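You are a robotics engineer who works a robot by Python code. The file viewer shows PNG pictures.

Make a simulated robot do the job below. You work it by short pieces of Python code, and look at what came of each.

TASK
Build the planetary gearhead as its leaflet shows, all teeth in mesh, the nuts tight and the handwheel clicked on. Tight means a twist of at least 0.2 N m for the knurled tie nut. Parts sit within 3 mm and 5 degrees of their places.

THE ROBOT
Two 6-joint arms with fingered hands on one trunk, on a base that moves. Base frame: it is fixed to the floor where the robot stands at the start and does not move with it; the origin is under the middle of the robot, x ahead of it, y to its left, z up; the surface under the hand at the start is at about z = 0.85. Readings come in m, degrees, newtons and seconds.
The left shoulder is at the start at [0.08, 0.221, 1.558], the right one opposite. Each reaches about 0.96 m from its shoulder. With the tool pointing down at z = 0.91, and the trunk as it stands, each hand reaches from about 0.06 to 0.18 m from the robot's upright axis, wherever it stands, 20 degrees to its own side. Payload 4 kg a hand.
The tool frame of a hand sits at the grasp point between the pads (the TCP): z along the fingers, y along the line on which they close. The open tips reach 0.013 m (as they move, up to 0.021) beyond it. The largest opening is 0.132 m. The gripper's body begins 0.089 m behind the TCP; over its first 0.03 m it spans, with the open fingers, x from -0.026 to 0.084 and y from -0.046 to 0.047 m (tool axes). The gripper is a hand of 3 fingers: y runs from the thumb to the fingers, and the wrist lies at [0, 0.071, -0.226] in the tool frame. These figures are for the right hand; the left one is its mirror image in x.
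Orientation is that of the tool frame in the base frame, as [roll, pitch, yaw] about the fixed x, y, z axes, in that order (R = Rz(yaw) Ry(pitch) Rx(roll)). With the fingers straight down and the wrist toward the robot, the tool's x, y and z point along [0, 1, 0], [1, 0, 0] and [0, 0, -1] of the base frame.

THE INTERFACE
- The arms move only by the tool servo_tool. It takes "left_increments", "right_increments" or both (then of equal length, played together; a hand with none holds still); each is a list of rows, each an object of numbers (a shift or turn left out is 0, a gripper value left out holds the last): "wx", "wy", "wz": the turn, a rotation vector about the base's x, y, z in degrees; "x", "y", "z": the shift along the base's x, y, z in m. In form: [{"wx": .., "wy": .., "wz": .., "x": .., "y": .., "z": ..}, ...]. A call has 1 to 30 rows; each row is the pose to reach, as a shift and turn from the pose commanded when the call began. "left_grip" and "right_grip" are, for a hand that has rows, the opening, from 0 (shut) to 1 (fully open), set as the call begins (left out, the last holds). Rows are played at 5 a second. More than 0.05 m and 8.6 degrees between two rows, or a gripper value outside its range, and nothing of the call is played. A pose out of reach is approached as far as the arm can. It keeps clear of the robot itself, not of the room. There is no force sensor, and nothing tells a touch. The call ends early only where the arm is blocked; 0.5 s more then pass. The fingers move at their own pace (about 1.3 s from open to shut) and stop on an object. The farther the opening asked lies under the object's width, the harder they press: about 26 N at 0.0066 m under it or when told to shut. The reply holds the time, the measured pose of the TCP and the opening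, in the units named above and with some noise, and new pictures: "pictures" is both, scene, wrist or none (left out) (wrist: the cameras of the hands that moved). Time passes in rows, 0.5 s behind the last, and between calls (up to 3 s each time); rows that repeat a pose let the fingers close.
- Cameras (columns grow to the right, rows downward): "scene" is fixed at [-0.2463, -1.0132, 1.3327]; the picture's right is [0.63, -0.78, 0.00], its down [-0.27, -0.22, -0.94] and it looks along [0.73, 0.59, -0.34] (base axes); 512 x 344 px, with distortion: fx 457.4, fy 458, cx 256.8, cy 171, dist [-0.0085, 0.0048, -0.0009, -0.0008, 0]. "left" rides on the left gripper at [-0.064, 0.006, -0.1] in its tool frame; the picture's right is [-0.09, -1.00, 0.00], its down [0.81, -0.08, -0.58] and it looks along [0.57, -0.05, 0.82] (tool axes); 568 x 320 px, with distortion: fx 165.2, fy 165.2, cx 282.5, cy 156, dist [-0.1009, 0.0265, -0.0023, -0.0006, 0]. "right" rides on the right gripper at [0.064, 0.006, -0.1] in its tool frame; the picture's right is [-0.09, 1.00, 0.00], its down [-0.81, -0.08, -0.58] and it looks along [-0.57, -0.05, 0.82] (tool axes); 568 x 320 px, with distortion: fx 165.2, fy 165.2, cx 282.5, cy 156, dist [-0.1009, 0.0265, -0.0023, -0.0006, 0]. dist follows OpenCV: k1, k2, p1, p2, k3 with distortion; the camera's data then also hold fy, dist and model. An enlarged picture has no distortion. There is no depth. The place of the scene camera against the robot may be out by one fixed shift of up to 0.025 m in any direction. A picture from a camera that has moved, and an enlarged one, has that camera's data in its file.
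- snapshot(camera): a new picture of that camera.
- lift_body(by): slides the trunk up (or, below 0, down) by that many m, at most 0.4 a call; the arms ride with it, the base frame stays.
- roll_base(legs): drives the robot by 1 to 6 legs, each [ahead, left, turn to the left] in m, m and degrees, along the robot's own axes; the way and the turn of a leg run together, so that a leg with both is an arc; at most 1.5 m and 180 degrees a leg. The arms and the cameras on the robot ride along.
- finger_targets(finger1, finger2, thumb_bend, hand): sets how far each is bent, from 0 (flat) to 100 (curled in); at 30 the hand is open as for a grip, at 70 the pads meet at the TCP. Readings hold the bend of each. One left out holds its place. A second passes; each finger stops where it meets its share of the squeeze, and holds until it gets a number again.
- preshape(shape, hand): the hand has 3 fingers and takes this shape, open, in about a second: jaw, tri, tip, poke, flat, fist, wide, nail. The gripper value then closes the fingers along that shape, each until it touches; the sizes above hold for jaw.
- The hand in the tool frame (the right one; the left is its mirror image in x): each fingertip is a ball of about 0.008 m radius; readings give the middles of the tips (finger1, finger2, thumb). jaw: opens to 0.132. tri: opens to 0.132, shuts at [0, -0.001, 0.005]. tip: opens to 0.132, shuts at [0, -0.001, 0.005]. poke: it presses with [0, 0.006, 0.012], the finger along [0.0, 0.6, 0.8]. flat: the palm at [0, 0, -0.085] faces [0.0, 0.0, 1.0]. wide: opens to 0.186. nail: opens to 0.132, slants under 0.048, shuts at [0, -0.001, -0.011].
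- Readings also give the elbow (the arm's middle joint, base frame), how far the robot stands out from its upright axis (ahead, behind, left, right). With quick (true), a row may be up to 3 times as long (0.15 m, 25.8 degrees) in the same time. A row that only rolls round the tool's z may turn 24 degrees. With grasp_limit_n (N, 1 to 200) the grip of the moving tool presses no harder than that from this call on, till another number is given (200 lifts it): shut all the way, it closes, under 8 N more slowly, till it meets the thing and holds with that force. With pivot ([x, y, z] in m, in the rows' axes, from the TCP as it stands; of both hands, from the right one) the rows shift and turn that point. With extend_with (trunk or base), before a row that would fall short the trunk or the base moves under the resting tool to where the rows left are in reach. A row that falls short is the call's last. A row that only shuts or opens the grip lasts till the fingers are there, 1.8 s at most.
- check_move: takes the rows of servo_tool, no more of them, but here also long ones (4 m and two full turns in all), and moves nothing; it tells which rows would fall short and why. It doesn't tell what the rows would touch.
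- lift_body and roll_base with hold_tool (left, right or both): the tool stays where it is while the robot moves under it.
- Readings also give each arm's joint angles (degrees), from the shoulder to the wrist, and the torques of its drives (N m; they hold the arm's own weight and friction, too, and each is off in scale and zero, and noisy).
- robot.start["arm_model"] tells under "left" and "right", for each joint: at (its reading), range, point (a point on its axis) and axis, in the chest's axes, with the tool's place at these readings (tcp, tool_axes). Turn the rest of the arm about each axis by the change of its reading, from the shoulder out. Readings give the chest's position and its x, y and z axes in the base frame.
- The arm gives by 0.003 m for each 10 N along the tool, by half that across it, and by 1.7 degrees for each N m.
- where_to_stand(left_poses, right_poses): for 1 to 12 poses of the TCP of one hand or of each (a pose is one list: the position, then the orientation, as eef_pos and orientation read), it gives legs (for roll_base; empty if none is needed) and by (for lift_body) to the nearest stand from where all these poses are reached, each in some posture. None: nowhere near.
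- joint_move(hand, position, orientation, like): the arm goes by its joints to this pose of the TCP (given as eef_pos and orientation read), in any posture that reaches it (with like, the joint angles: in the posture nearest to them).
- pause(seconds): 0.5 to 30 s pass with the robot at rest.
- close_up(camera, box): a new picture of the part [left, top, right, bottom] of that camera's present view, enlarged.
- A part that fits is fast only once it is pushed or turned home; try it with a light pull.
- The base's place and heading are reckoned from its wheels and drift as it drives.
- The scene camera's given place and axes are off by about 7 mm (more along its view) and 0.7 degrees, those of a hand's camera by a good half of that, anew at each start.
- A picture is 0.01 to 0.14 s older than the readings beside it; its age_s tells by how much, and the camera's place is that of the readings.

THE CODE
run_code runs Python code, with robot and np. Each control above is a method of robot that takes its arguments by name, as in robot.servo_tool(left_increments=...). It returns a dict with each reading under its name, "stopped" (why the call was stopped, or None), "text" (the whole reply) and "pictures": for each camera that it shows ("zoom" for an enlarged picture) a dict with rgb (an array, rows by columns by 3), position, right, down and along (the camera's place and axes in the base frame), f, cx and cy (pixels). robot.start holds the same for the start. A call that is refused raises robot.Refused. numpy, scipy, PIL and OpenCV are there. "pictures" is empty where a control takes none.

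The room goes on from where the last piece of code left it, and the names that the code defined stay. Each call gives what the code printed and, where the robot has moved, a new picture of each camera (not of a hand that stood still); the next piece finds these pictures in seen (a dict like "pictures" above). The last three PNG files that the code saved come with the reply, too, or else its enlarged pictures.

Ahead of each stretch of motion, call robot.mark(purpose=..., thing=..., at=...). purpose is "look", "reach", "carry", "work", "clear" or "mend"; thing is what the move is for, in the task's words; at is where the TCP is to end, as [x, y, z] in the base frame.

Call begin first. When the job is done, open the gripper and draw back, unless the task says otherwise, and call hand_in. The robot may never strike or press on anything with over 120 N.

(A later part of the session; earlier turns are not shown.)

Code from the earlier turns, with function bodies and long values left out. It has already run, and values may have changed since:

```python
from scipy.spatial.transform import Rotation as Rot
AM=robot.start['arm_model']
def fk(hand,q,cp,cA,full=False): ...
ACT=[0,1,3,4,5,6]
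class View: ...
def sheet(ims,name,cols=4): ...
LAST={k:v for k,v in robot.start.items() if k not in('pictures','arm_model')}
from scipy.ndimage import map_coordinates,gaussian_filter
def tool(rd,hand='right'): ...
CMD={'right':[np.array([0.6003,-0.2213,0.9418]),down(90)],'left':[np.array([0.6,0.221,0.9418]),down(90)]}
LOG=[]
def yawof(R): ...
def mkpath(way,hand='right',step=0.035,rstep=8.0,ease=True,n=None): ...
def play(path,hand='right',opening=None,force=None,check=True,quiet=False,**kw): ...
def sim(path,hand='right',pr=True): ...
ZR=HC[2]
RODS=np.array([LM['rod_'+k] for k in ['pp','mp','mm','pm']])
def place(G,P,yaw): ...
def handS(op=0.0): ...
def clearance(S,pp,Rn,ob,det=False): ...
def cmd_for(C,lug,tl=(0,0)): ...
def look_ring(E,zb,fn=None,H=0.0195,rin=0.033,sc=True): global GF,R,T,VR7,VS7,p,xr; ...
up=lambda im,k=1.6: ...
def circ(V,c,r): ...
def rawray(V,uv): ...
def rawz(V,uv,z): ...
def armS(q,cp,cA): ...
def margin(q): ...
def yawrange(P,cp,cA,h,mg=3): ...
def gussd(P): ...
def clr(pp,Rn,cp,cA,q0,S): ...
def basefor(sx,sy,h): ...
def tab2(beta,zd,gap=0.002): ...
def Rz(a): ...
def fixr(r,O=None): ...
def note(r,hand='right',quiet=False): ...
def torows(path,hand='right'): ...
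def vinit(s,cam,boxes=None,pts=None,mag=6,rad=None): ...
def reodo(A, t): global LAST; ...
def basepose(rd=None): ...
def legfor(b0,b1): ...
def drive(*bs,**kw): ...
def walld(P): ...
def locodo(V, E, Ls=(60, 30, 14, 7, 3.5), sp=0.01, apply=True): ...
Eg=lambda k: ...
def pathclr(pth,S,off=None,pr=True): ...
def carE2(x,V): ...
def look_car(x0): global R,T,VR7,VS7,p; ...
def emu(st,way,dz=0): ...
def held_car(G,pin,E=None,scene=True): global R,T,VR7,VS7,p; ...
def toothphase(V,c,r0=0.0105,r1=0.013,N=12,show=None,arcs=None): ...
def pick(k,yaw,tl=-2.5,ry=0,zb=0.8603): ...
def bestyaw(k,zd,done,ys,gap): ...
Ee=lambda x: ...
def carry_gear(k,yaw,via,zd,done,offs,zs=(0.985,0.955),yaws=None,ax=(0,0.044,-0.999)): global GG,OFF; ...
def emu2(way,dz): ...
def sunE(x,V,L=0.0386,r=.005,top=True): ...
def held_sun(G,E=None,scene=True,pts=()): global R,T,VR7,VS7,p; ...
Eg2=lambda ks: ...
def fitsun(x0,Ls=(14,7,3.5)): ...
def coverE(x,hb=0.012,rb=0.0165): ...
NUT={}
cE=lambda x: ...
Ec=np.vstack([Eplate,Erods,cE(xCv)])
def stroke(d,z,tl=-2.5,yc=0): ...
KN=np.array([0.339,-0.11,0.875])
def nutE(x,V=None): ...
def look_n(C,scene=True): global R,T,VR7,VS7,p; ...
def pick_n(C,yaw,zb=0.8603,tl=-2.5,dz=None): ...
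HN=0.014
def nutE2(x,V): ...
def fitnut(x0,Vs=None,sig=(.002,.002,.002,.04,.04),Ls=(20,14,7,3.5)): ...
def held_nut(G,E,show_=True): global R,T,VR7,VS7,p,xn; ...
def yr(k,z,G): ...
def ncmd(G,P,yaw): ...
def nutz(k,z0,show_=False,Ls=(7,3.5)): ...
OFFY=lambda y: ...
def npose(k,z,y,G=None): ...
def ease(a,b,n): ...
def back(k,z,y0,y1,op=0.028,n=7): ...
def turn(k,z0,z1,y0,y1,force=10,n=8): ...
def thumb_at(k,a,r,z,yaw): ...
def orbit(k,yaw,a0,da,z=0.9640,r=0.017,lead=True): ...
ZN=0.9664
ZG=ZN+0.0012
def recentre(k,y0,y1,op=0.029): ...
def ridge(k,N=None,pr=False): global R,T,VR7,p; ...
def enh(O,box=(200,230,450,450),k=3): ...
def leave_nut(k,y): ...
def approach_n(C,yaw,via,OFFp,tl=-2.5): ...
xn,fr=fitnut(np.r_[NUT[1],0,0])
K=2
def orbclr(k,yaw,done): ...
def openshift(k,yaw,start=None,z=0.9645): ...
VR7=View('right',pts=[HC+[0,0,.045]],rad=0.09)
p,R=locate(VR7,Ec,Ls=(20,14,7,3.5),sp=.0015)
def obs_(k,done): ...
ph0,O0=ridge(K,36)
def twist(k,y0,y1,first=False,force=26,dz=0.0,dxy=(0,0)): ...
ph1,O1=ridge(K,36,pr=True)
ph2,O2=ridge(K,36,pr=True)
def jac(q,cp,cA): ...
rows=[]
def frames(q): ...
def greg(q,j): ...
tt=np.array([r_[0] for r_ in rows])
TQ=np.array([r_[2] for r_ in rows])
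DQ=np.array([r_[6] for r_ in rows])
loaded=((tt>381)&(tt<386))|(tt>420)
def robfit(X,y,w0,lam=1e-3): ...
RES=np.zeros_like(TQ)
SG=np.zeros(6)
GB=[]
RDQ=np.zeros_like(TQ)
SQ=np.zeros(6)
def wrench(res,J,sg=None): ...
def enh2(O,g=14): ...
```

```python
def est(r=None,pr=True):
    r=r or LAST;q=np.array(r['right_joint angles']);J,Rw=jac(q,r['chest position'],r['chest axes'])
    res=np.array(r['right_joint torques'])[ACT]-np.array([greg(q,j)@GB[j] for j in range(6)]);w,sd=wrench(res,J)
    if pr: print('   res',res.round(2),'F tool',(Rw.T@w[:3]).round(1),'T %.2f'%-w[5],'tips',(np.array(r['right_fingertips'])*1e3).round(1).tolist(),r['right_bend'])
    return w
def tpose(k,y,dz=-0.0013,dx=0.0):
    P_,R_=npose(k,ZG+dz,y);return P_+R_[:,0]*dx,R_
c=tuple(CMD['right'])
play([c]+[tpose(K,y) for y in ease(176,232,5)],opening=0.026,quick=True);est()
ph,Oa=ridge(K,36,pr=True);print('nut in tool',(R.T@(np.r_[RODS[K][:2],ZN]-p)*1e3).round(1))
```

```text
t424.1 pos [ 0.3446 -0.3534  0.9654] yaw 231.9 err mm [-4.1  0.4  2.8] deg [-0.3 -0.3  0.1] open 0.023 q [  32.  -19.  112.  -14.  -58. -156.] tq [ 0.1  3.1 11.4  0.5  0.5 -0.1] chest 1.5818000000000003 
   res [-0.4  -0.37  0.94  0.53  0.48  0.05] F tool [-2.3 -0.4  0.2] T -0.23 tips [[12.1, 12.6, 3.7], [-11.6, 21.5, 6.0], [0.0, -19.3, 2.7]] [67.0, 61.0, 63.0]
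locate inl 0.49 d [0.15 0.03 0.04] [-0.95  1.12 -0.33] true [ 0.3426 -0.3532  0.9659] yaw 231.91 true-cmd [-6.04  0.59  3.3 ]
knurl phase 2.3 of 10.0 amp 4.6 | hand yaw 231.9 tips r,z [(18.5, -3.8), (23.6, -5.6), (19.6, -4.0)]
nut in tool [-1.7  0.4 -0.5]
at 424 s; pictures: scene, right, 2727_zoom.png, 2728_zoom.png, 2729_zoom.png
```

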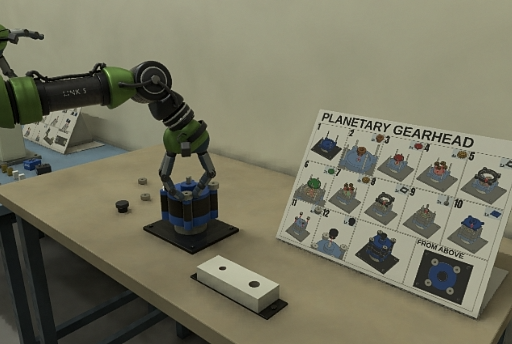

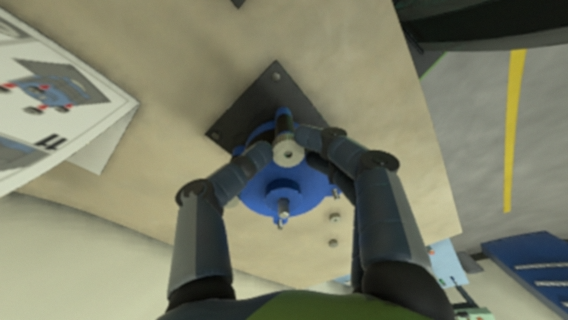

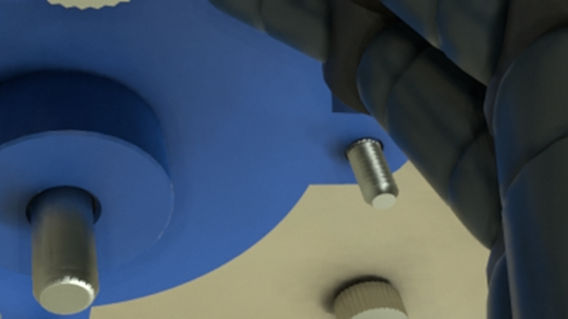

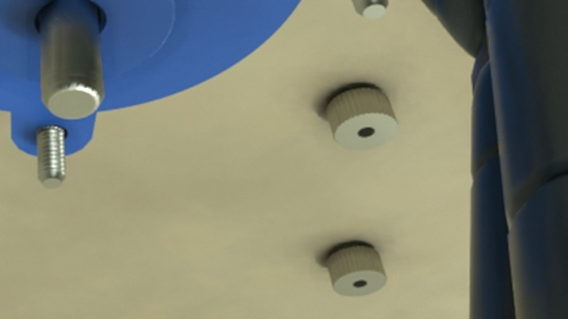

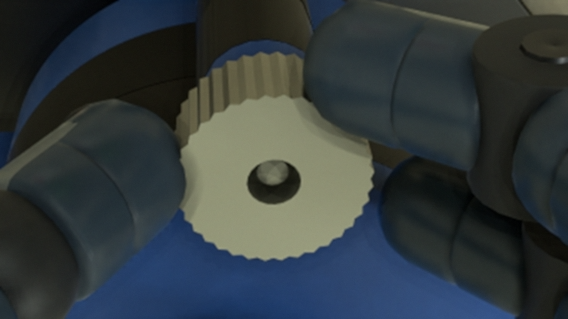

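```python
play([tpose(K,234,dx=-0.001)],opening=0.034);print(LAST['right_fingertips'])
play([tpose(K,234,dx=-0.001)],opening=0.0,force=200);est()
ph,Oa=ridge(K,36);print('nut in tool',(R.T@(np.r_[RODS[K][:2],ZN]-p)*1e3).round(1))
IM=[Oa]
for y in (227,220):
    play([tpose(K,y,dx=-0.001)]);est();ph,O=ridge(K,36);IM.append(O);print('nut in tool',(R.T@(np.r_[RODS[K][:2],ZN]-p)*1e3).round(1))
sheet(IM,'a.png')
```

```text
t424.8 pos [ 0.3452 -0.3517  0.9662] yaw 234.1 err mm [-4.2  1.2  3.6] deg [-0.  -0.6  0.3] open 0.0349 q [  33.  -19.  112.  -12.  -57. -158.] tq [ 0.5  3.  10.5  0.1  0.1 -0.2] chest 1.5814000000000001 
[[0.012, 0.0255, 0.0051], [-0.012, 0.0249, 0.0053], [0.0003, -0.025, 0.0039]]
t426.4 pos [ 0.3453 -0.3518  0.966 ] yaw 234.0 err mm [-4.1  1.1  3.4] deg [ 0.  -0.6  0.2] open 0.0194 q [  33.  -19.  112.  -12.  -57. -159.] tq [ 0.4  4.1 11.4  0.3  0.2 -0.2] chest 1.5824000000000003 
   res [-0.13  0.71  0.97  0.33  0.16  0.01] F tool [-1.2  0.5 -2.2] T -0.13 tips [[11.9, 14.4, 3.7], [-12.0, 15.0, 4.5], [-0.1, -16.3, 1.8]] [67.0, 66.0, 64.0]
knurl phase 0.5 of 10.0 amp 1.0 | hand yaw 233.9 tips r,z [(17.7, -4.9), (18.7, -5.3), (17.4, -4.0)]
nut in tool [-0.1  1.4 -1.5]
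t427.2 pos [ 0.345  -0.3518  0.966 ] yaw 227.4 err mm [-4.   1.3  3.4] deg [ 0.  -0.5  0.6] open 0.0193 q [  32.  -18.  112.  -17.  -59. -150.] tq [-0.4  4.  11.   0.2  0.1  0.1] chest 1.5824000000000003 
   res [-0.91  0.5   0.7   0.25  0.05  0.29] F tool [-1.5  0.9 -1.7] T 0.19 tips [[11.9, 14.4, 3.7], [-12.0, 15.0, 4.5], [-0.1, -16.3, 1.8]] [67.0, 66.0, 64.0]
knurl phase 0.7 of 10.0 amp 1.2 | hand yaw 227.5 tips r,z [(18.1, -4.9), (19.1, -5.3), (16.8, -4.0)]
nut in tool [-0.2  1.1 -1.5]
t428.0 pos [ 0.345  -0.3518  0.966 ] yaw 220.7 err mm [-3.6  1.4  3.4] deg [ 0.  -0.4  0.9] open 0.0194 q [  30.  -18.  111.  -22.  -62. -141.] tq [-0.5  4.6 10.3 -0.1 -0.3  0.1] chest 1.5824000000000003 
   res [-1.01  1.    0.1   0.08 -0.24  0.26] F tool [-0.7  1.4 -2.2] T 0.28 tips [[11.9, 14.4, 3.7], [-12.0, 15.0, 4.5], [-0.1, -16.3, 1.8]] [67.0, 66.0, 64.0]
knurl phase 1.6 of 10.0 amp 2.1 | hand yaw 220.7 tips r,z [(17.9, -4.7), (19.1, -5.2), (17.0, -4.0)]
nut in tool [ 0.1  1.2 -1.4]
at 428 s; pictures: scene, right, a.png
```

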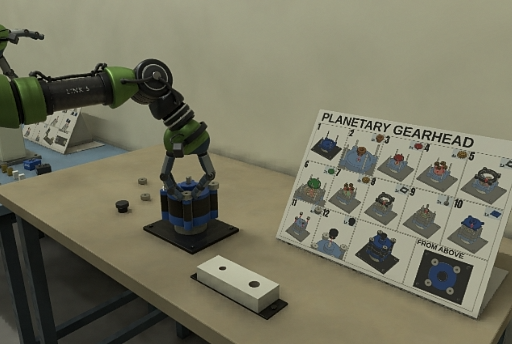

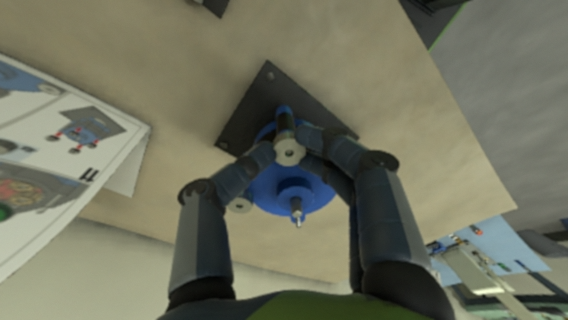

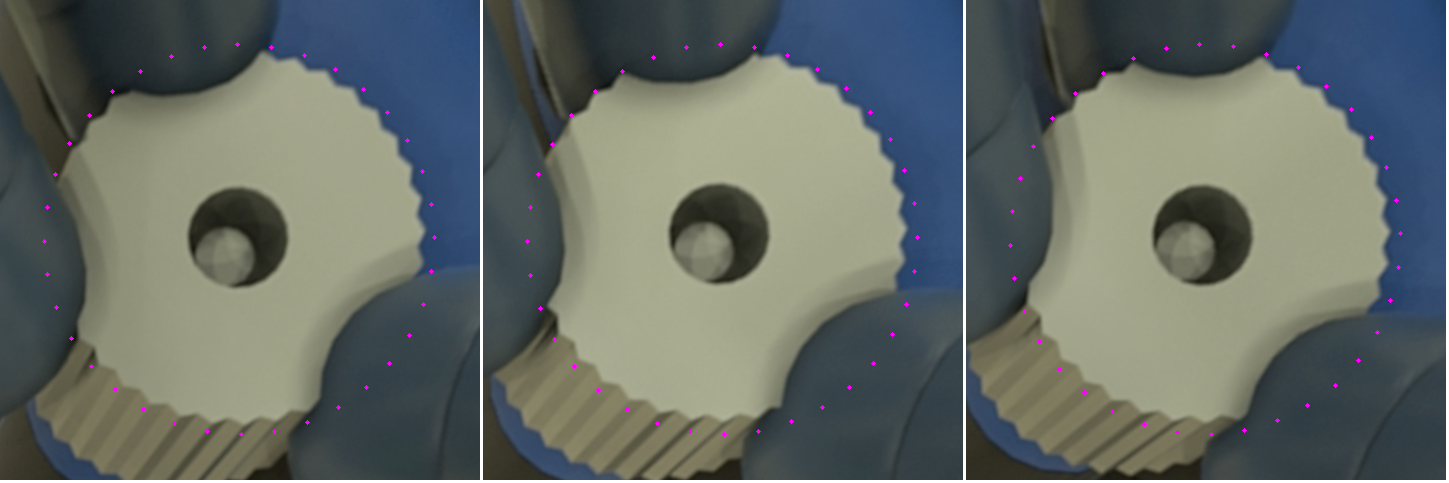

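```python
for y,dx in ((213,-0.0045),(206,-0.008)):
    play([tpose(K,y,dx=dx)]);est();ph,O=ridge(K,36);IM.append(O);print('nut in tool',(R.T@(np.r_[RODS[K][:2],ZN]-p)*1e3).round(1))
sheet(IM[-3:],'a.png')
```

```text
t428.8 pos [ 0.3452 -0.3519  0.9662] yaw 213.6 err mm [-6.1 -0.5  3.6] deg [-0.4 -0.4  0.8] open 0.0189 q [  28.  -17.  110.  -27.  -66. -132.] tq [-1.2  4.6 11.9  0.6 -0.1  0.2] chest 1.5821000000000003 
   res [-1.71  0.92  1.68  0.9   0.03  0.4 ] F tool [-3.1  4.1 -4.4] T 0.15 tips [[11.9, 14.4, 3.7], [-12.7, 13.6, 4.2], [-0.1, -16.3, 1.8]] [67.0, 67.0, 64.0]
knurl phase 9.4 of 10.0 amp 3.9 | hand yaw 213.6 tips r,z [(17.0, -4.9), (19.3, -5.1), (17.2, -4.0)]
nut in tool [ 1.4  1.2 -1.6]
t429.5 pos [ 0.3457 -0.3516  0.9662] yaw 206.8 err mm [-8.8 -1.3  3.6] deg [-0.5  0.2  1. ] open 0.019 q [  27.  -16.  110.  -30.  -70. -124.] tq [-2.8  6.8 12.4  1.6  1.   0.6] chest 1.5814000000000001 
   res [-3.27  2.88  2.18  1.87  1.19  0.8 ] F tool [-8.8  4.1 -1.8] T -0.03 tips [[12.5, 15.9, 4.6], [-11.3, 12.8, 4.5], [-0.1, -16.3, 1.8]] [66.0, 67.0, 64.0]
knurl phase 4.4 of 10.0 amp 2.8 | hand yaw 206.9 tips r,z [(18.4, -5.4), (18.3, -5.3), (17.1, -3.8)]
nut in tool [ 1.9  1.1 -1.3]
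at 429 s; pictures: scene, right, a.png
```

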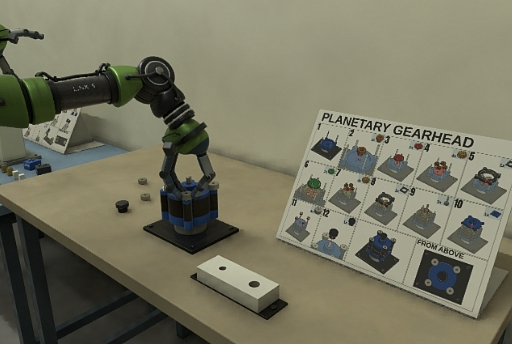

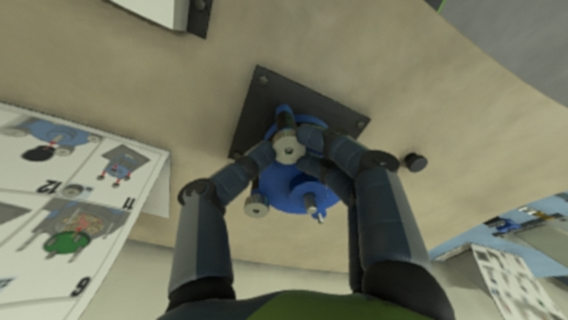

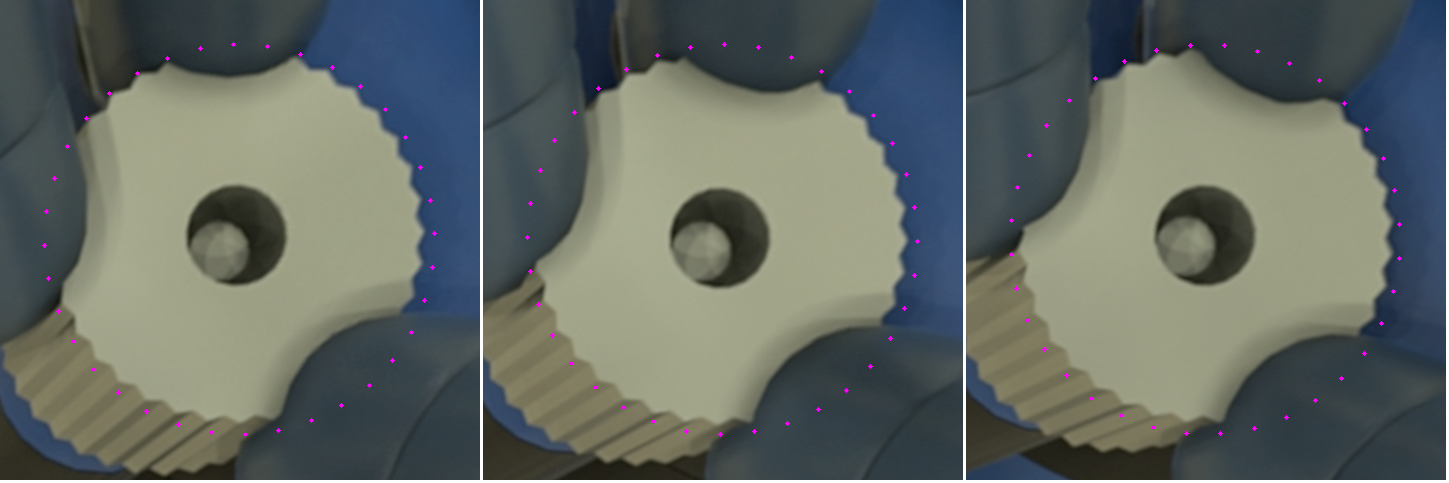

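```python
for y,dx in ((199,-0.011),(192,-0.012)):
    play([tpose(K,y,dx=dx)]);est();ph,O=ridge(K,36);IM.append(O);print('nut in tool',(R.T@(np.r_[RODS[K][:2],ZN]-p)*1e3).round(1))
sheet(IM[-3:],'a.png')
```

```text
t430.2 pos [ 0.3465 -0.3515  0.9653] yaw 199.7 err mm [-11.1  -1.3   2.7] deg [-0.7  0.3  0.9] open 0.0189 q [  26.  -15.  109.  -33.  -75. -117.] tq [-2.8  9.  14.1  1.7  1.9  1.1] chest 1.5818000000000003 
   res [-3.3   4.92  3.96  2.07  2.1   1.32] F tool [-12.4   3.7  -1.8] T 0.18 tips [[12.5, 15.9, 4.6], [-11.3, 12.8, 4.5], [-0.1, -16.3, 1.8]] [66.0, 68.0, 64.0]
knurl phase 9.3 of 10.0 amp 3.3 | hand yaw 199.7 tips r,z [(18.0, -5.8), (18.8, -5.7), (17.3, -4.1)]
nut in tool [ 2.8  1.1 -1.7]
t431.1 pos [ 0.3505 -0.3505  0.9658] yaw 192.0 err mm [-8.2  0.8  3.1] deg [-0.5  0.2  0.2] open 0.0169 q [  25.  -13.  107.  -35.  -80. -110.] tq [-2.6  6.9 13.3  0.8  1.3  0.4] chest 1.5809000000000002 
   res [-3.07  2.47  3.19  1.22  1.55  0.61] F tool [-7.5  3.5 -1.1] T -0.18 tips [[12.4, 17.9, 4.9], [-11.9, 4.7, 1.2], [-0.5, -15.8, 2.5]] [64.0, 73.0, 64.0]
knurl phase 6.5 of 10.0 amp 1.0 | hand yaw 192.1 tips r,z [(17.6, -6.0), (20.1, -2.6), (18.7, -4.7)]
nut in tool [ 7.4  1.1 -1.6]
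at 431 s; pictures: scene, right, a.png
```

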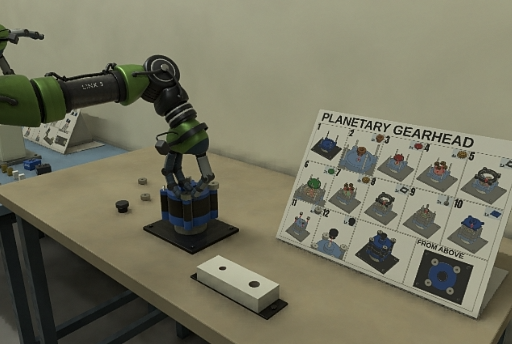

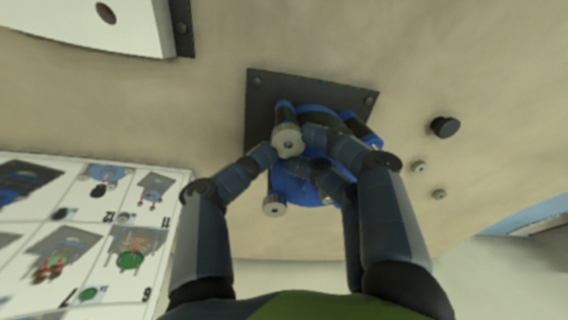

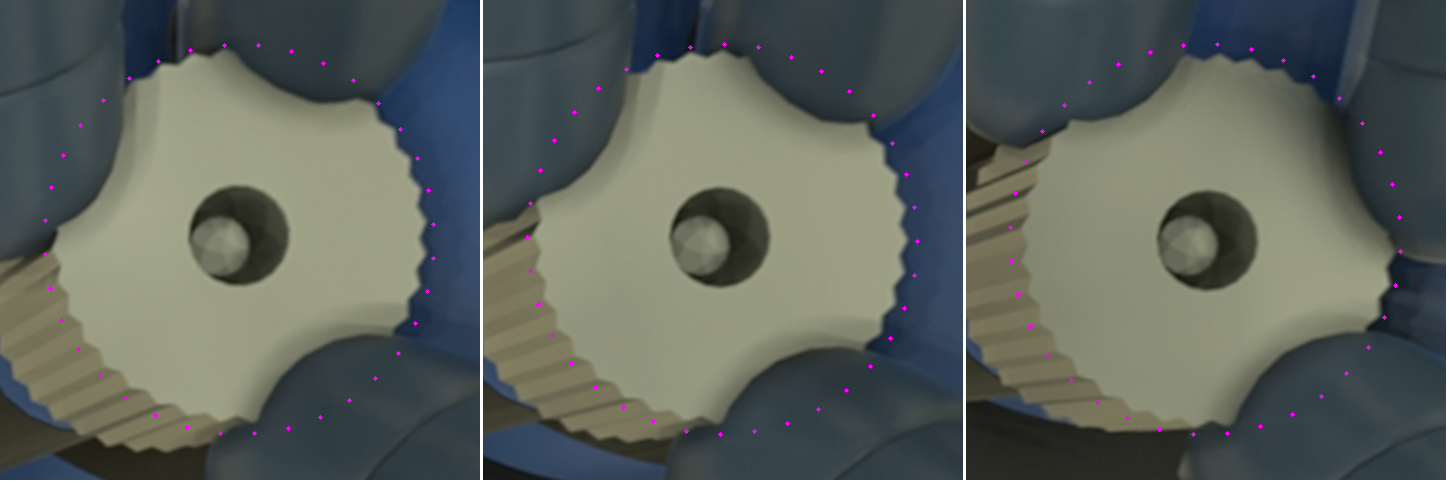

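```python
for k,done,ys in ((3,[2],(240,220,200,190,180,170,160)),(1,[2,3],(250,230,210,190,170,160)),(0,[1,2,3],(250,230,210,190,170,160))):
  for y in ys:
    P_,R_=tpose(k,y);print(k,y,np.round(clearance(handS(0),P_+OFFY(y),R_,obs_(k,done),True),1),np.round(clearance(handS(8),P_+OFFY(y),R_,obs_(k,done),True),1))
```

```text
3 240 [ 2.3 25.4] [-3.  20.4]
3 220 [ 4.8 30.3] [-0.  28.1]
3 200 [ 1.5 35. ] [-3.5 29.4]
3 190 [ 1.8 35.6] [-2.4 29.4]
3 180 [ 3.6 37.7] [ 0.8 31.5]
3 170 [ 6.6 36.2] [ 5.4 29.9]
3 160 [10.2 34.7] [10.3 28.7]
1 250 [ 6.2 36.4] [ 2.5 32.4]
1 230 [ 2.1 41.7] [-3.6 40.3]
1 210 [ 3.2 31.9] [-2.  28.6]
1 190 [ 9.3 25.2] [ 6.3 20.7]
1 170 [17.9 24.9] [17.2 20.3]
1 160 [22.2 27.3] [22.5 23.1]
0 250 [10.2 25.3] [10.3 19.4]
0 230 [17.  27.2] [19.5 23.4]
0 210 [23.9 31.9] [28.  28.7]
0 190 [18.5 25.2] [18.3 20.7]
0 170 [ 9.9 24.9] [ 7.3 20.3]
0 160 [ 6.2 27.3] [ 2.5 23.1]
at 431 s; pictures: none, as the robot has not moved
```

```python
robot.mark(purpose='clear',thing='knurled tie nut',at=[float(RODS[K][0]),float(RODS[K][1]),0.995])
a=tpose(2,192,dx=-0.004)
play([tpose(2,192,dx=-0.007),a,(a[0]+[0,0,.003],a[1])],opening=0.036,force=8)
print(LAST['right_fingertips'])
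K=3;e=tpose(3,174,dx=-0.001)
robot.mark(purpose='reach',thing='knurled tie nut',at=[float(RODS[K][0]),float(RODS[K][1]),0.966])
W=[(a[0]+[0,0,.022],a[1],.012),(a[0]+[0.018,-0.008,.037],None,.025),(e[0]+[-0.016,-0.006,.036],e[1],.03),(e[0]+[0,0,.021],e[1],.015),(e[0]+[0,0,.010],e[1],.008)]
pth=mkpath(W);S=handS(7.5)
for P_,R_ in pth: print(P_.round(3),round(yawof(R_)),np.round(clearance(S,P_+OFFY(180),R_,obs_(9,[2,3]),True),1))
print(robot.check_move(right_increments=torows(pth+[e]))['text'].split('\n')[0])
```

```text
t432.4 pos [ 0.3462 -0.3517  0.9695] yaw 191.9 err mm [-4.7  1.2  3.9] deg [-0.6 -0.4  0.1] open 0.0382 q [  26.  -14.  109.  -35.  -79. -110.] tq [ 0.5  4.6  9.5 -0.6 -0.4 -0.2] chest 1.5813000000000001 
[[0.0119, 0.0263, 0.0051], [-0.0122, 0.0292, 0.005], [-0.0002, -0.0267, 0.004]]
[ 0.351 -0.353  0.972] 192 [6.2 6. ]
[ 0.351 -0.353  0.984] 192 [13.2 12.8]
[ 0.367 -0.361  0.999] 192 [15.5 23.8]
[ 0.385 -0.362  0.999] 185 [15.4 27.6]
[ 0.402 -0.363  0.999] 177 [14.8 24.2]
[ 0.416 -0.361  0.995] 174 [17.2 20.5]
[ 0.424 -0.357  0.984] 174 [13.3 12.4]
[ 0.424 -0.357  0.976] 174 [8.3 7.6]
[ 0.424 -0.357  0.973] 174 [7.  6.4]
every row is in reach
at 432 s; pictures: scene, right
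```

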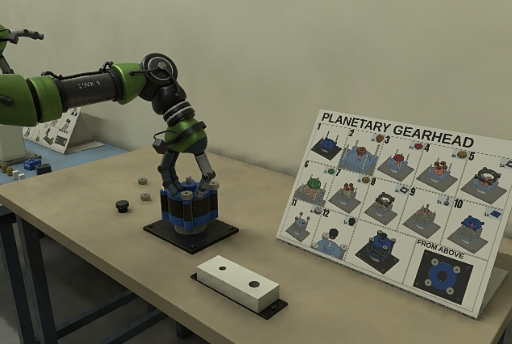

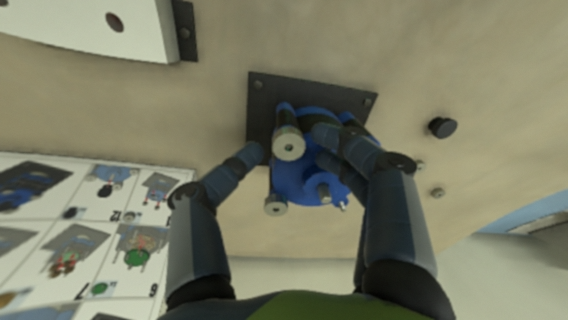

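```python
e=tpose(3,174,dz=-0.0008,dx=0.0)
play(pth+[(e[0]+[0,0,.003],e[1]),e],opening=0.032);est()
ph,Oa=ridge(K,36,pr=True);print('nut in tool',(R.T@(np.r_[RODS[K][:2],ZN]-p)*1e3).round(1));sheet([Oa],'a.png')
```

```text
t435.0 pos [ 0.4201 -0.3551  0.9677] yaw 174.2 err mm [-3.   1.4  4.6] deg [-0.4 -0.1  0.4] open 0.0315 q [ 23.  -1.  95. -38. -91. -95.] tq [ 1.3  7.2  9.7 -0.4 -0.3 -0.1] chest 1.5822000000000003 
   res [ 0.79 -0.01 -0.41  0.04  0.1   0.04] F tool [-0.5 -0.7  1.3] T 0.01 tips [[11.8, 23.8, 5.0], [-12.6, 24.7, 6.2], [0.3, -25.3, 4.0]] [60.0, 60.0, 60.0]
locate inl 0.48 d [0.08 0.19 0.1 ] [-1.73 -0.24  0.41] true [ 0.4189 -0.3558  0.9664] yaw 174.22 true-cmd [-4.24  0.73  3.3 ]
knurl phase 0.8 of 10.0 amp 4.3 | hand yaw 174.2 tips r,z [(25.7, -4.2), (26.6, -5.2), (26.4, -5.0)]
nut in tool [-0.8  1.4  0. ]
at 435 s; pictures: scene, right, a.png
```

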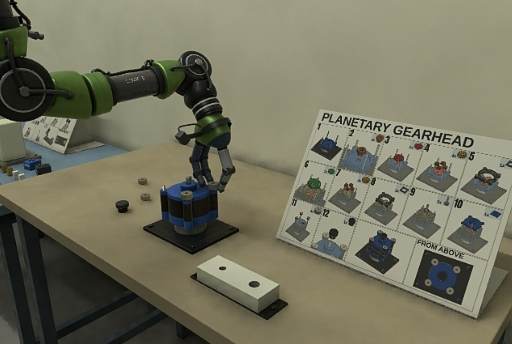

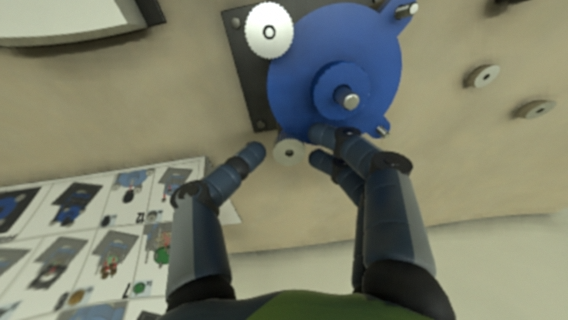

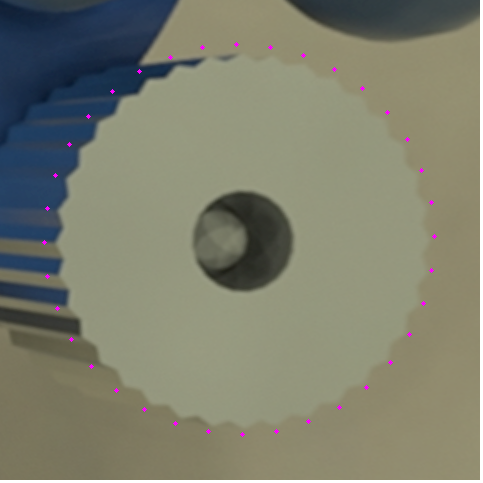

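```python
robot.mark(purpose='work',thing='knurled tie nut',at=[float(RODS[K][0]),float(RODS[K][1]),0.965])
play([tpose(K,174,dx=-0.0005)],opening=0.0,force=200)
IM=[Oa]
for y,dx in ((167,-0.003),(160,-0.007),(153,-0.010)):
    play([tpose(K,y,dx=dx)]);est();ph,O=ridge(K,36);IM.append(O);nt=R.T@(np.r_[RODS[K][:2],ZN]-p)*1e3;print('nut in tool',nt.round(1))
    if nt[0]>2.6: break
sheet(IM,'a.png')
```

```text
t436.5 pos [ 0.419  -0.3561  0.965 ] yaw 174.1 err mm [-4.6  0.4  2.4] deg [-0.3 -0.1  0.3] open 0.0164 q [ 23.  -0.  95. -38. -91. -94.] tq [ 0.9  8.1 10.6 -0.6 -0.1 -0.3] chest 1.5822000000000003 
t437.3 pos [ 0.4188 -0.3561  0.9648] yaw 167.4 err mm [-7.1  1.   2.2] deg [-0.3  0.3  0.6] open 0.0164 q [ 23.   1.  93. -38. -96. -89.] tq [ 0.2 10.5 12.  -0.5  0.6  0.4] chest 1.5815000000000001 
   res [-0.23  2.98  1.99 -0.04  1.04  0.54] F tool [-4.9  0.4 -0.7] T 0.10 tips [[11.8, 13.2, 4.7], [-12.1, 16.3, 5.1], [0.3, -16.1, 2.8]] [67.0, 65.0, 65.0]
knurl phase 9.6 of 10.0 amp 2.9 | hand yaw 167.5 tips r,z [(17.3, -6.2), (19.4, -6.4), (17.1, -5.4)]
nut in tool [-0.8  1.4 -1.9]
t438.2 pos [ 0.419  -0.356   0.9647] yaw 160.7 err mm [-10.4   2.8   2.1] deg [-0.4  0.6  0.9] open 0.0163 q [  23.    2.   91.  -38. -100.  -84.] tq [ 1.4 14.4 14.5 -1.2  2.4  1.1] chest 1.5816000000000001 
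   res [ 0.93  6.52  4.6  -0.74  2.81  1.29] F tool [-12.9  -1.4   0.4] T 0.09 tips [[11.8, 13.2, 4.7], [-12.1, 16.3, 5.1], [0.3, -16.1, 2.8]] [67.0, 65.0, 65.0]
knurl phase 5.6 of 10.0 amp 3.3 | hand yaw 160.7 tips r,z [(16.9, -6.4), (19.4, -6.7), (17.3, -5.5)]
nut in tool [-0.4  1.4 -2.1]
t439.0 pos [ 0.421  -0.3562  0.9646] yaw 153.4 err mm [-10.6   4.6   2. ] deg [-0.   0.7  0.6] open 0.0164 q [  24.    4.   89.  -37. -103.  -78.] tq [ 1.8 14.1 14.4 -1.3  2.3  1. ] chest 1.5824000000000003 
   res [ 1.32  5.9   4.61 -0.86  2.84  1.17] F tool [-12.8  -0.8   1. ] T -0.04 tips [[11.4, 15.6, 5.2], [-11.9, 12.1, 4.0], [0.3, -16.1, 2.8]] [65.0, 68.0, 65.0]
knurl phase 4.9 of 10.0 amp 3.3 | hand yaw 153.6 tips r,z [(16.8, -6.8), (18.8, -5.8), (17.3, -5.6)]
nut in tool [ 3.   1.6 -2.1]
at 439 s; pictures: scene, right, a.png
```

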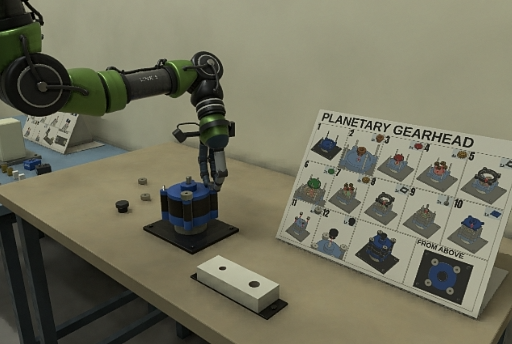

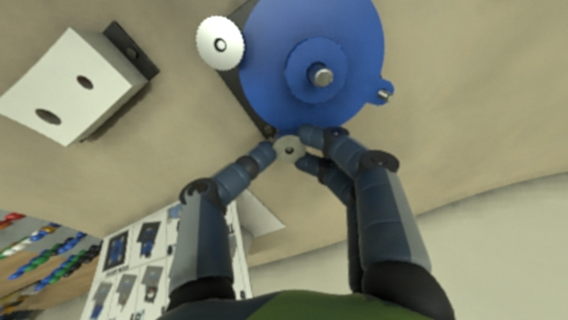

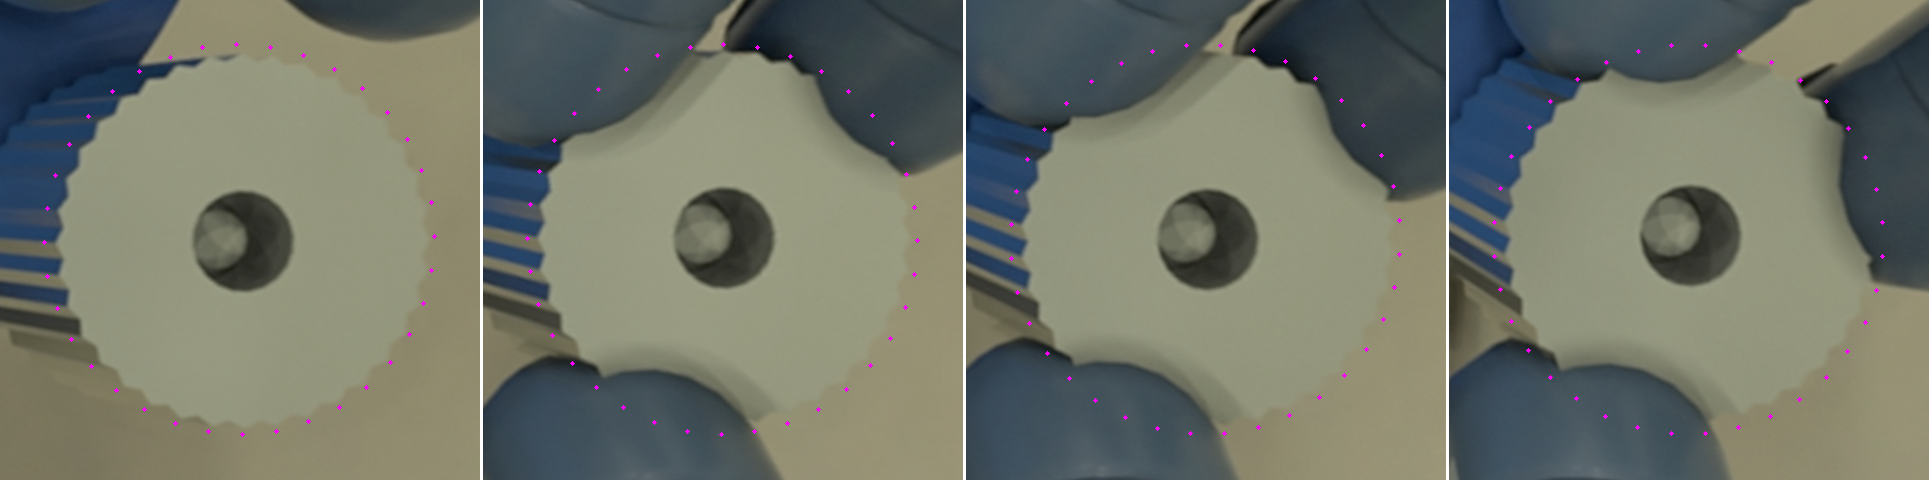

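```python
def leave2(k,y,dx,op=0.033):
    robot.mark(purpose='clear',thing='knurled tie nut',at=[float(RODS[k][0]),float(RODS[k][1]),0.99])
    a=tpose(k,y,dx=-0.001);play([tpose(k,y,dx=dx*.4),a,(a[0]+[0,0,.004],a[1]),(a[0]+[0,0,.016],a[1])],opening=op,force=8)
leave2(3,153,-0.010)
c=CMD['right'][0]
approach_n(NUT[2],195,[(c+[0,0.003,0.02],None,0.015),(np.array([0.432,-0.29,1.005]),168,0.04),(np.array([0.434,-0.18,0.985]),185,0.045)],np.array([-0.004,0.001,0.003]))
```

```text
t440.3 pos [ 0.4193 -0.3559  0.9823] yaw 153.0 err mm [-4.3  0.8  3.7] deg [-0.5  0.2  0.2] open 0.0332 q [  24.    3.   94.  -38. -106.  -79.] tq [ 0.9  8.5 10.2 -0.5 -0.6 -0.2] chest 1.5818000000000003 
n 14 min [ -14.    3.   69.  -41. -108.  -86.    0.] max [ 23.6   9.2  97.3 -36.3 -89.  -72.3   0. ]
t443.4 pos [ 0.4299 -0.0914  0.8855] yaw 195.2 err mm [-3.9  1.9  5. ] deg [-0.4 -0.3  0.2] open 0.0333 q [-15.   8.  71. -37. -90. -72.] tq [ 0.4  8.6  8.  -0.5 -0.5 -0.2] chest 1.5828000000000002 
inl 0.53 d [-0.5  0.9 -1. ] true [ 0.4298 -0.0908  0.8839] true-cmd [-4.   2.5  3.4] nut in tool [ 0.3 -0.7 18.8] tips over table [28.3 28.4 28.4]
at 443 s; pictures: scene, right, a.png
```

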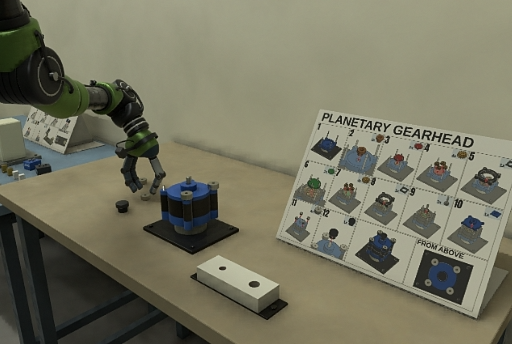

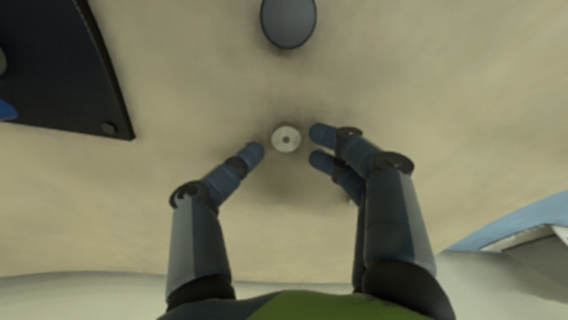

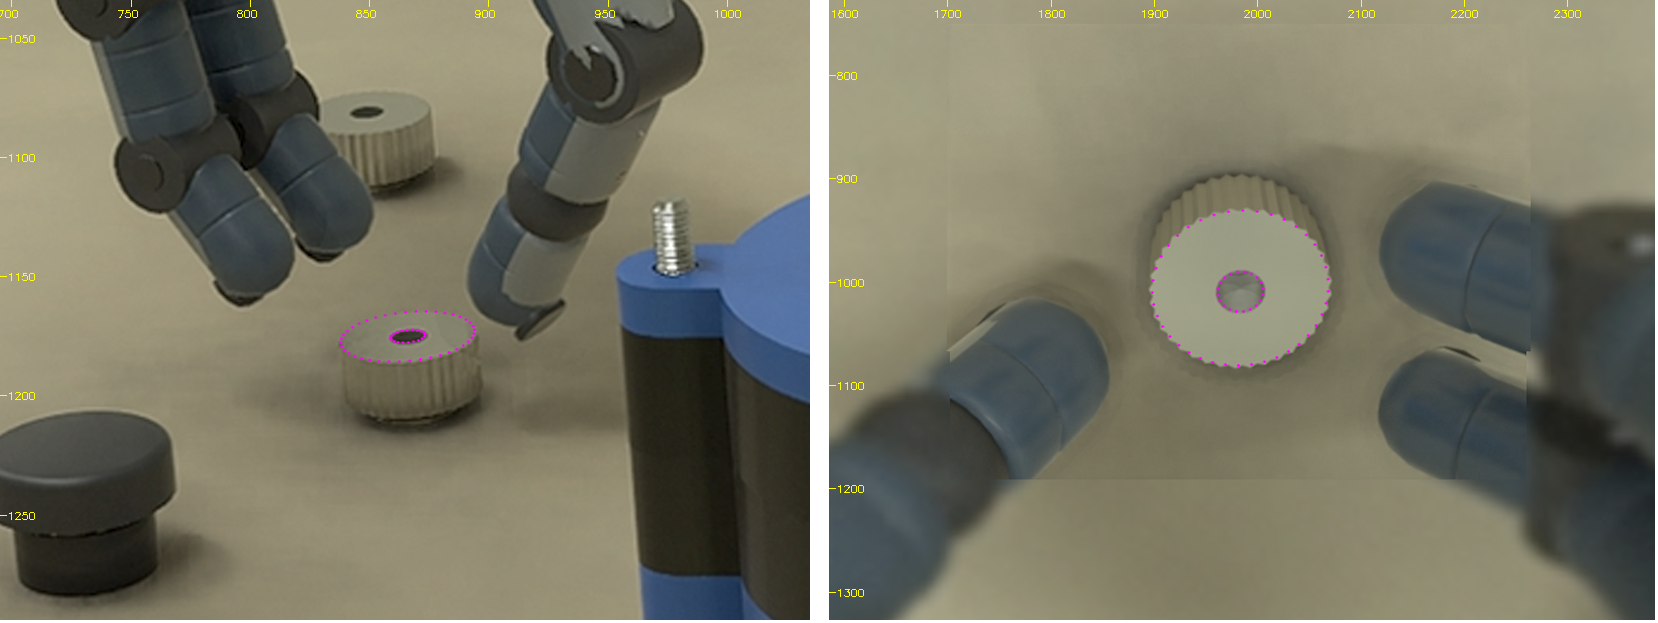

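```python
VRk=View('right',pts=[KN-[0,0,.01]],rad=0.03);VRk.d=VR7.d.copy();VSk=View('scene',pts=[KN-[0,0,.01]],rad=0.03)
pick_n(NUT[2],195,dz=0.003)
K=1;Y0=202;GN=(np.array([-0.0003,0.001,-0.0015]),np.array([0,0.06,-0.998]))
pp,Rn=place(GN,np.r_[RODS[K][:2],ZR+HN+0.004],Y0);pp=pp-OFFY(Y0)-[0,0,.0008];c=CMD['right'][0]
W=[(c+[0,0,.012],None,0.012),(c+[-0.008,-0.02,.06],None,.04),(np.array([0.39,-0.185,0.975]),Rn,0.045),(pp+[0.007,0.016,0.014],Rn,0.035),(pp+[0,0,0.005],Rn,0.012),(pp,Rn,0.005)]
pth=mkpath(W);Q=sim(pth)
robot.mark(purpose='carry',thing='knurled tie nut',at=[float(RODS[K][0]),float(RODS[K][1]),0.967])
play(pth);GN=held_nut(GN,Ec);print('nut-rod',((xn[:3]-np.r_[RODS[K][:2],ZR+HN])*1e3).round(2))
```

```text
t445.1 pos [ 0.4285 -0.0919  0.8655] yaw 195.3 err mm [-5.   1.7  4.6] deg [-0.5 -0.3  0.3] open 0.0333 q [-15.   9.  66. -37. -87. -70.] tq [-0.5  7.7  8.5 -0.4 -0.5 -0.1] chest 1.5828000000000002 
t446.6 pos [ 0.4289 -0.0927  0.8644] yaw 195.3 err mm [-4.6  0.9  3.5] deg [-0.4 -0.2  0.3] open 0.0186 q [-15.   9.  66. -37. -87. -70.] tq [ 0.7  7.6  8.6 -0.4 -0.5 -0.2] chest 1.5827000000000002 
[[0.0114, 0.0137, 0.0053], [-0.0116, 0.0181, 0.0059], [-0.0002, -0.0163, 0.0024]] [66.0, 64.0, 65.0]
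n 11 min [ -14.  -15.   66.  -37.  -95. -110.    0.] max [ 12.1   9.9 112.6 -34.4 -83.7 -70.6   0. ]
t449.2 pos [ 0.3454 -0.2755  0.9802] yaw 202.1 err mm [-4.9  1.9  3.5] deg [-0.4 -0.   0.1] open 0.0182 q [  12.  -16.  112.  -35.  -84. -109.] tq [-0.2  3.8 10.  -0.5 -0.2 -0.2] chest 1.5821000000000003 
locate inl 0.44 d [0.14 0.03 0.09] [-0.18  0.04  0.63] true [ 0.3456 -0.2759  0.9807] yaw 202.07 true-cmd [-4.75  1.44  3.94]
nut [ 0.3464 -0.2744  0.9824] [0.3 1. ] 0.71
in tool [-1.34  1.22 -1.6 ] [-0.015  0.044 -0.999] tips radial/above [(6.7, -5.2), (7.7, -5.5), (6.3, -6.2)]
nut-rod [0.14 0.73 4.65]
at 449 s; pictures: scene, right, a.png
```

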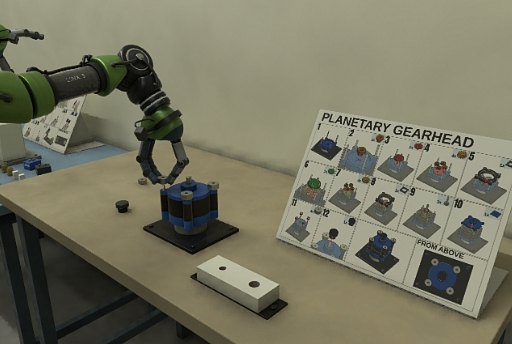

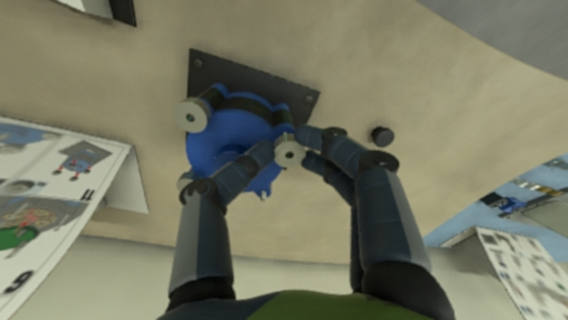

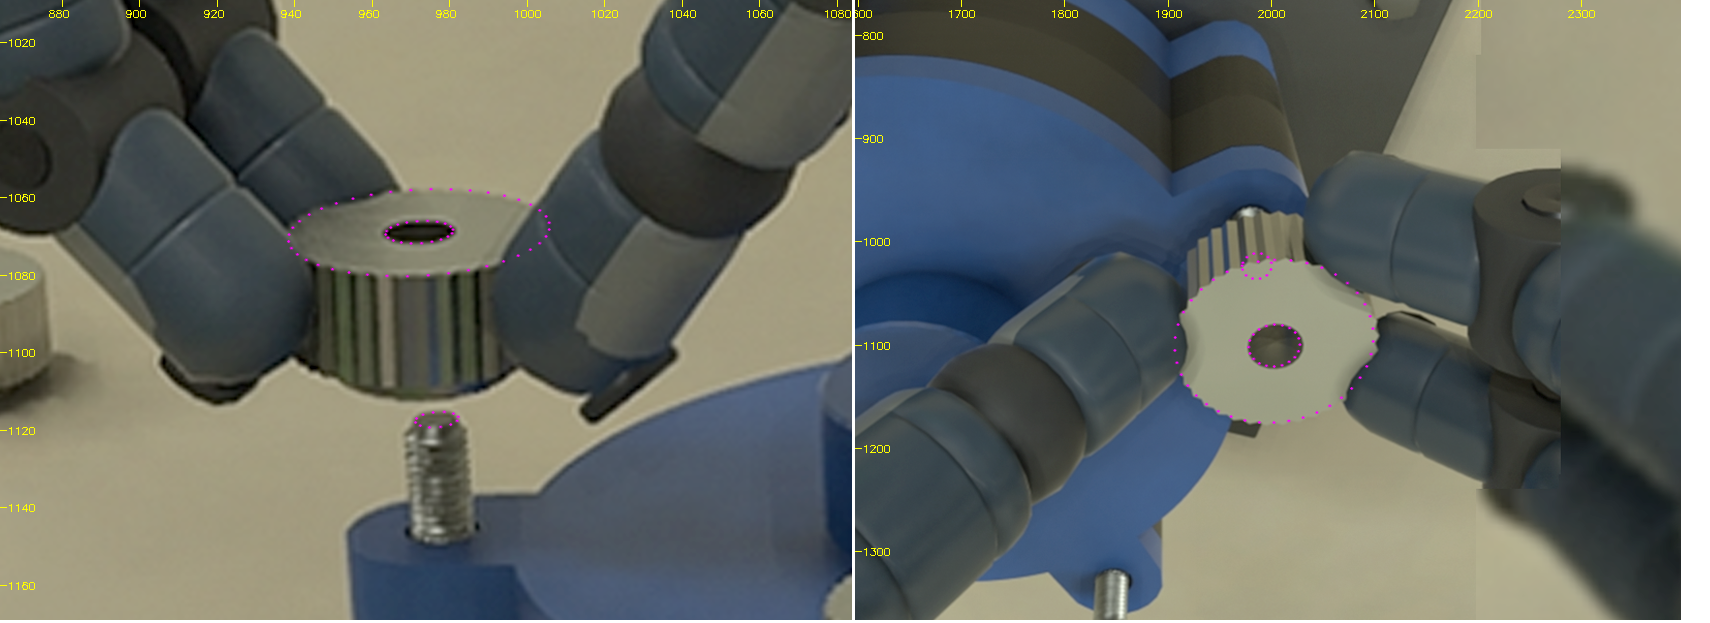

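```python
a=ncmd(GN,np.r_[RODS[K][:2],ZR+HN+0.002],202);b=ncmd(GN,np.r_[RODS[K][:2],0.9692],202)
play([a,(a[0]*.75+b[0]*.25,a[1]),(a[0]*.45+b[0]*.55,a[1]),(a[0]*.18+b[0]*.82,a[1]),b])
GN=held_nut(GN,Ec);print('nut-rod',((xn[:3]-np.r_[RODS[K][:2],ZN])*1e3).round(2))
for y in (160,165,170,175):
    print(y,*orbclr(1,y,[2,3]))
print(CMD['right'][0],npose(K,0.9688,202,GN)[0])
```

```text
t450.5 pos [ 0.3474 -0.2763  0.97  ] yaw 202.2 err mm [-2.8  1.8  6.4] deg [-0.4 -0.5  0.2] open 0.0181 q [  12.  -17.  111.  -35.  -81. -107.] tq [-0.7  3.5  8.8  0.1 -0.3 -0.2] chest 1.5819000000000003 
locate inl 0.40 d [0.06 0.02 0.09] [-0.9  -0.02  0.22] true [ 0.3451 -0.2769  0.9686] yaw 202.04 true-cmd [-5.09  1.2   5.05]
nut [ 0.3458 -0.2755  0.9707] [-0.2 -0.9] 0.69
in tool [-1.22  1.19 -2.02] [-0.006  0.051 -0.999] tips radial/above [(6.7, -5.4), (7.8, -5.9), (6.2, -6.8)]
nut-rod [-0.45 -0.33  4.33]
160 [10.7 38.8] [  -2.   -6.   94.  -37. -116.  -68.    0.] [   3.   -0.  100.  -35. -113.  -63.    0.]
165 [11.1 38.3] [  -3.   -7.   96.  -38. -114.  -71.    0.] [   2.   -2.  102.  -36. -111.  -67.    0.]
170 [11.5 37.9] [  -4.   -9.   98.  -38. -112.  -75.    0.] [   2.   -3.  103.  -37. -108.  -70.    0.]
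175 [10.9 37.7] [  -5.  -10.   99.  -39. -109.  -78.    0.] [   1.   -5.  104.  -38. -106.  -74.    0.]
[ 0.3502 -0.2781  0.9636] [ 0.3496 -0.2779  0.9641]
at 451 s; pictures: scene, right, a.png
```

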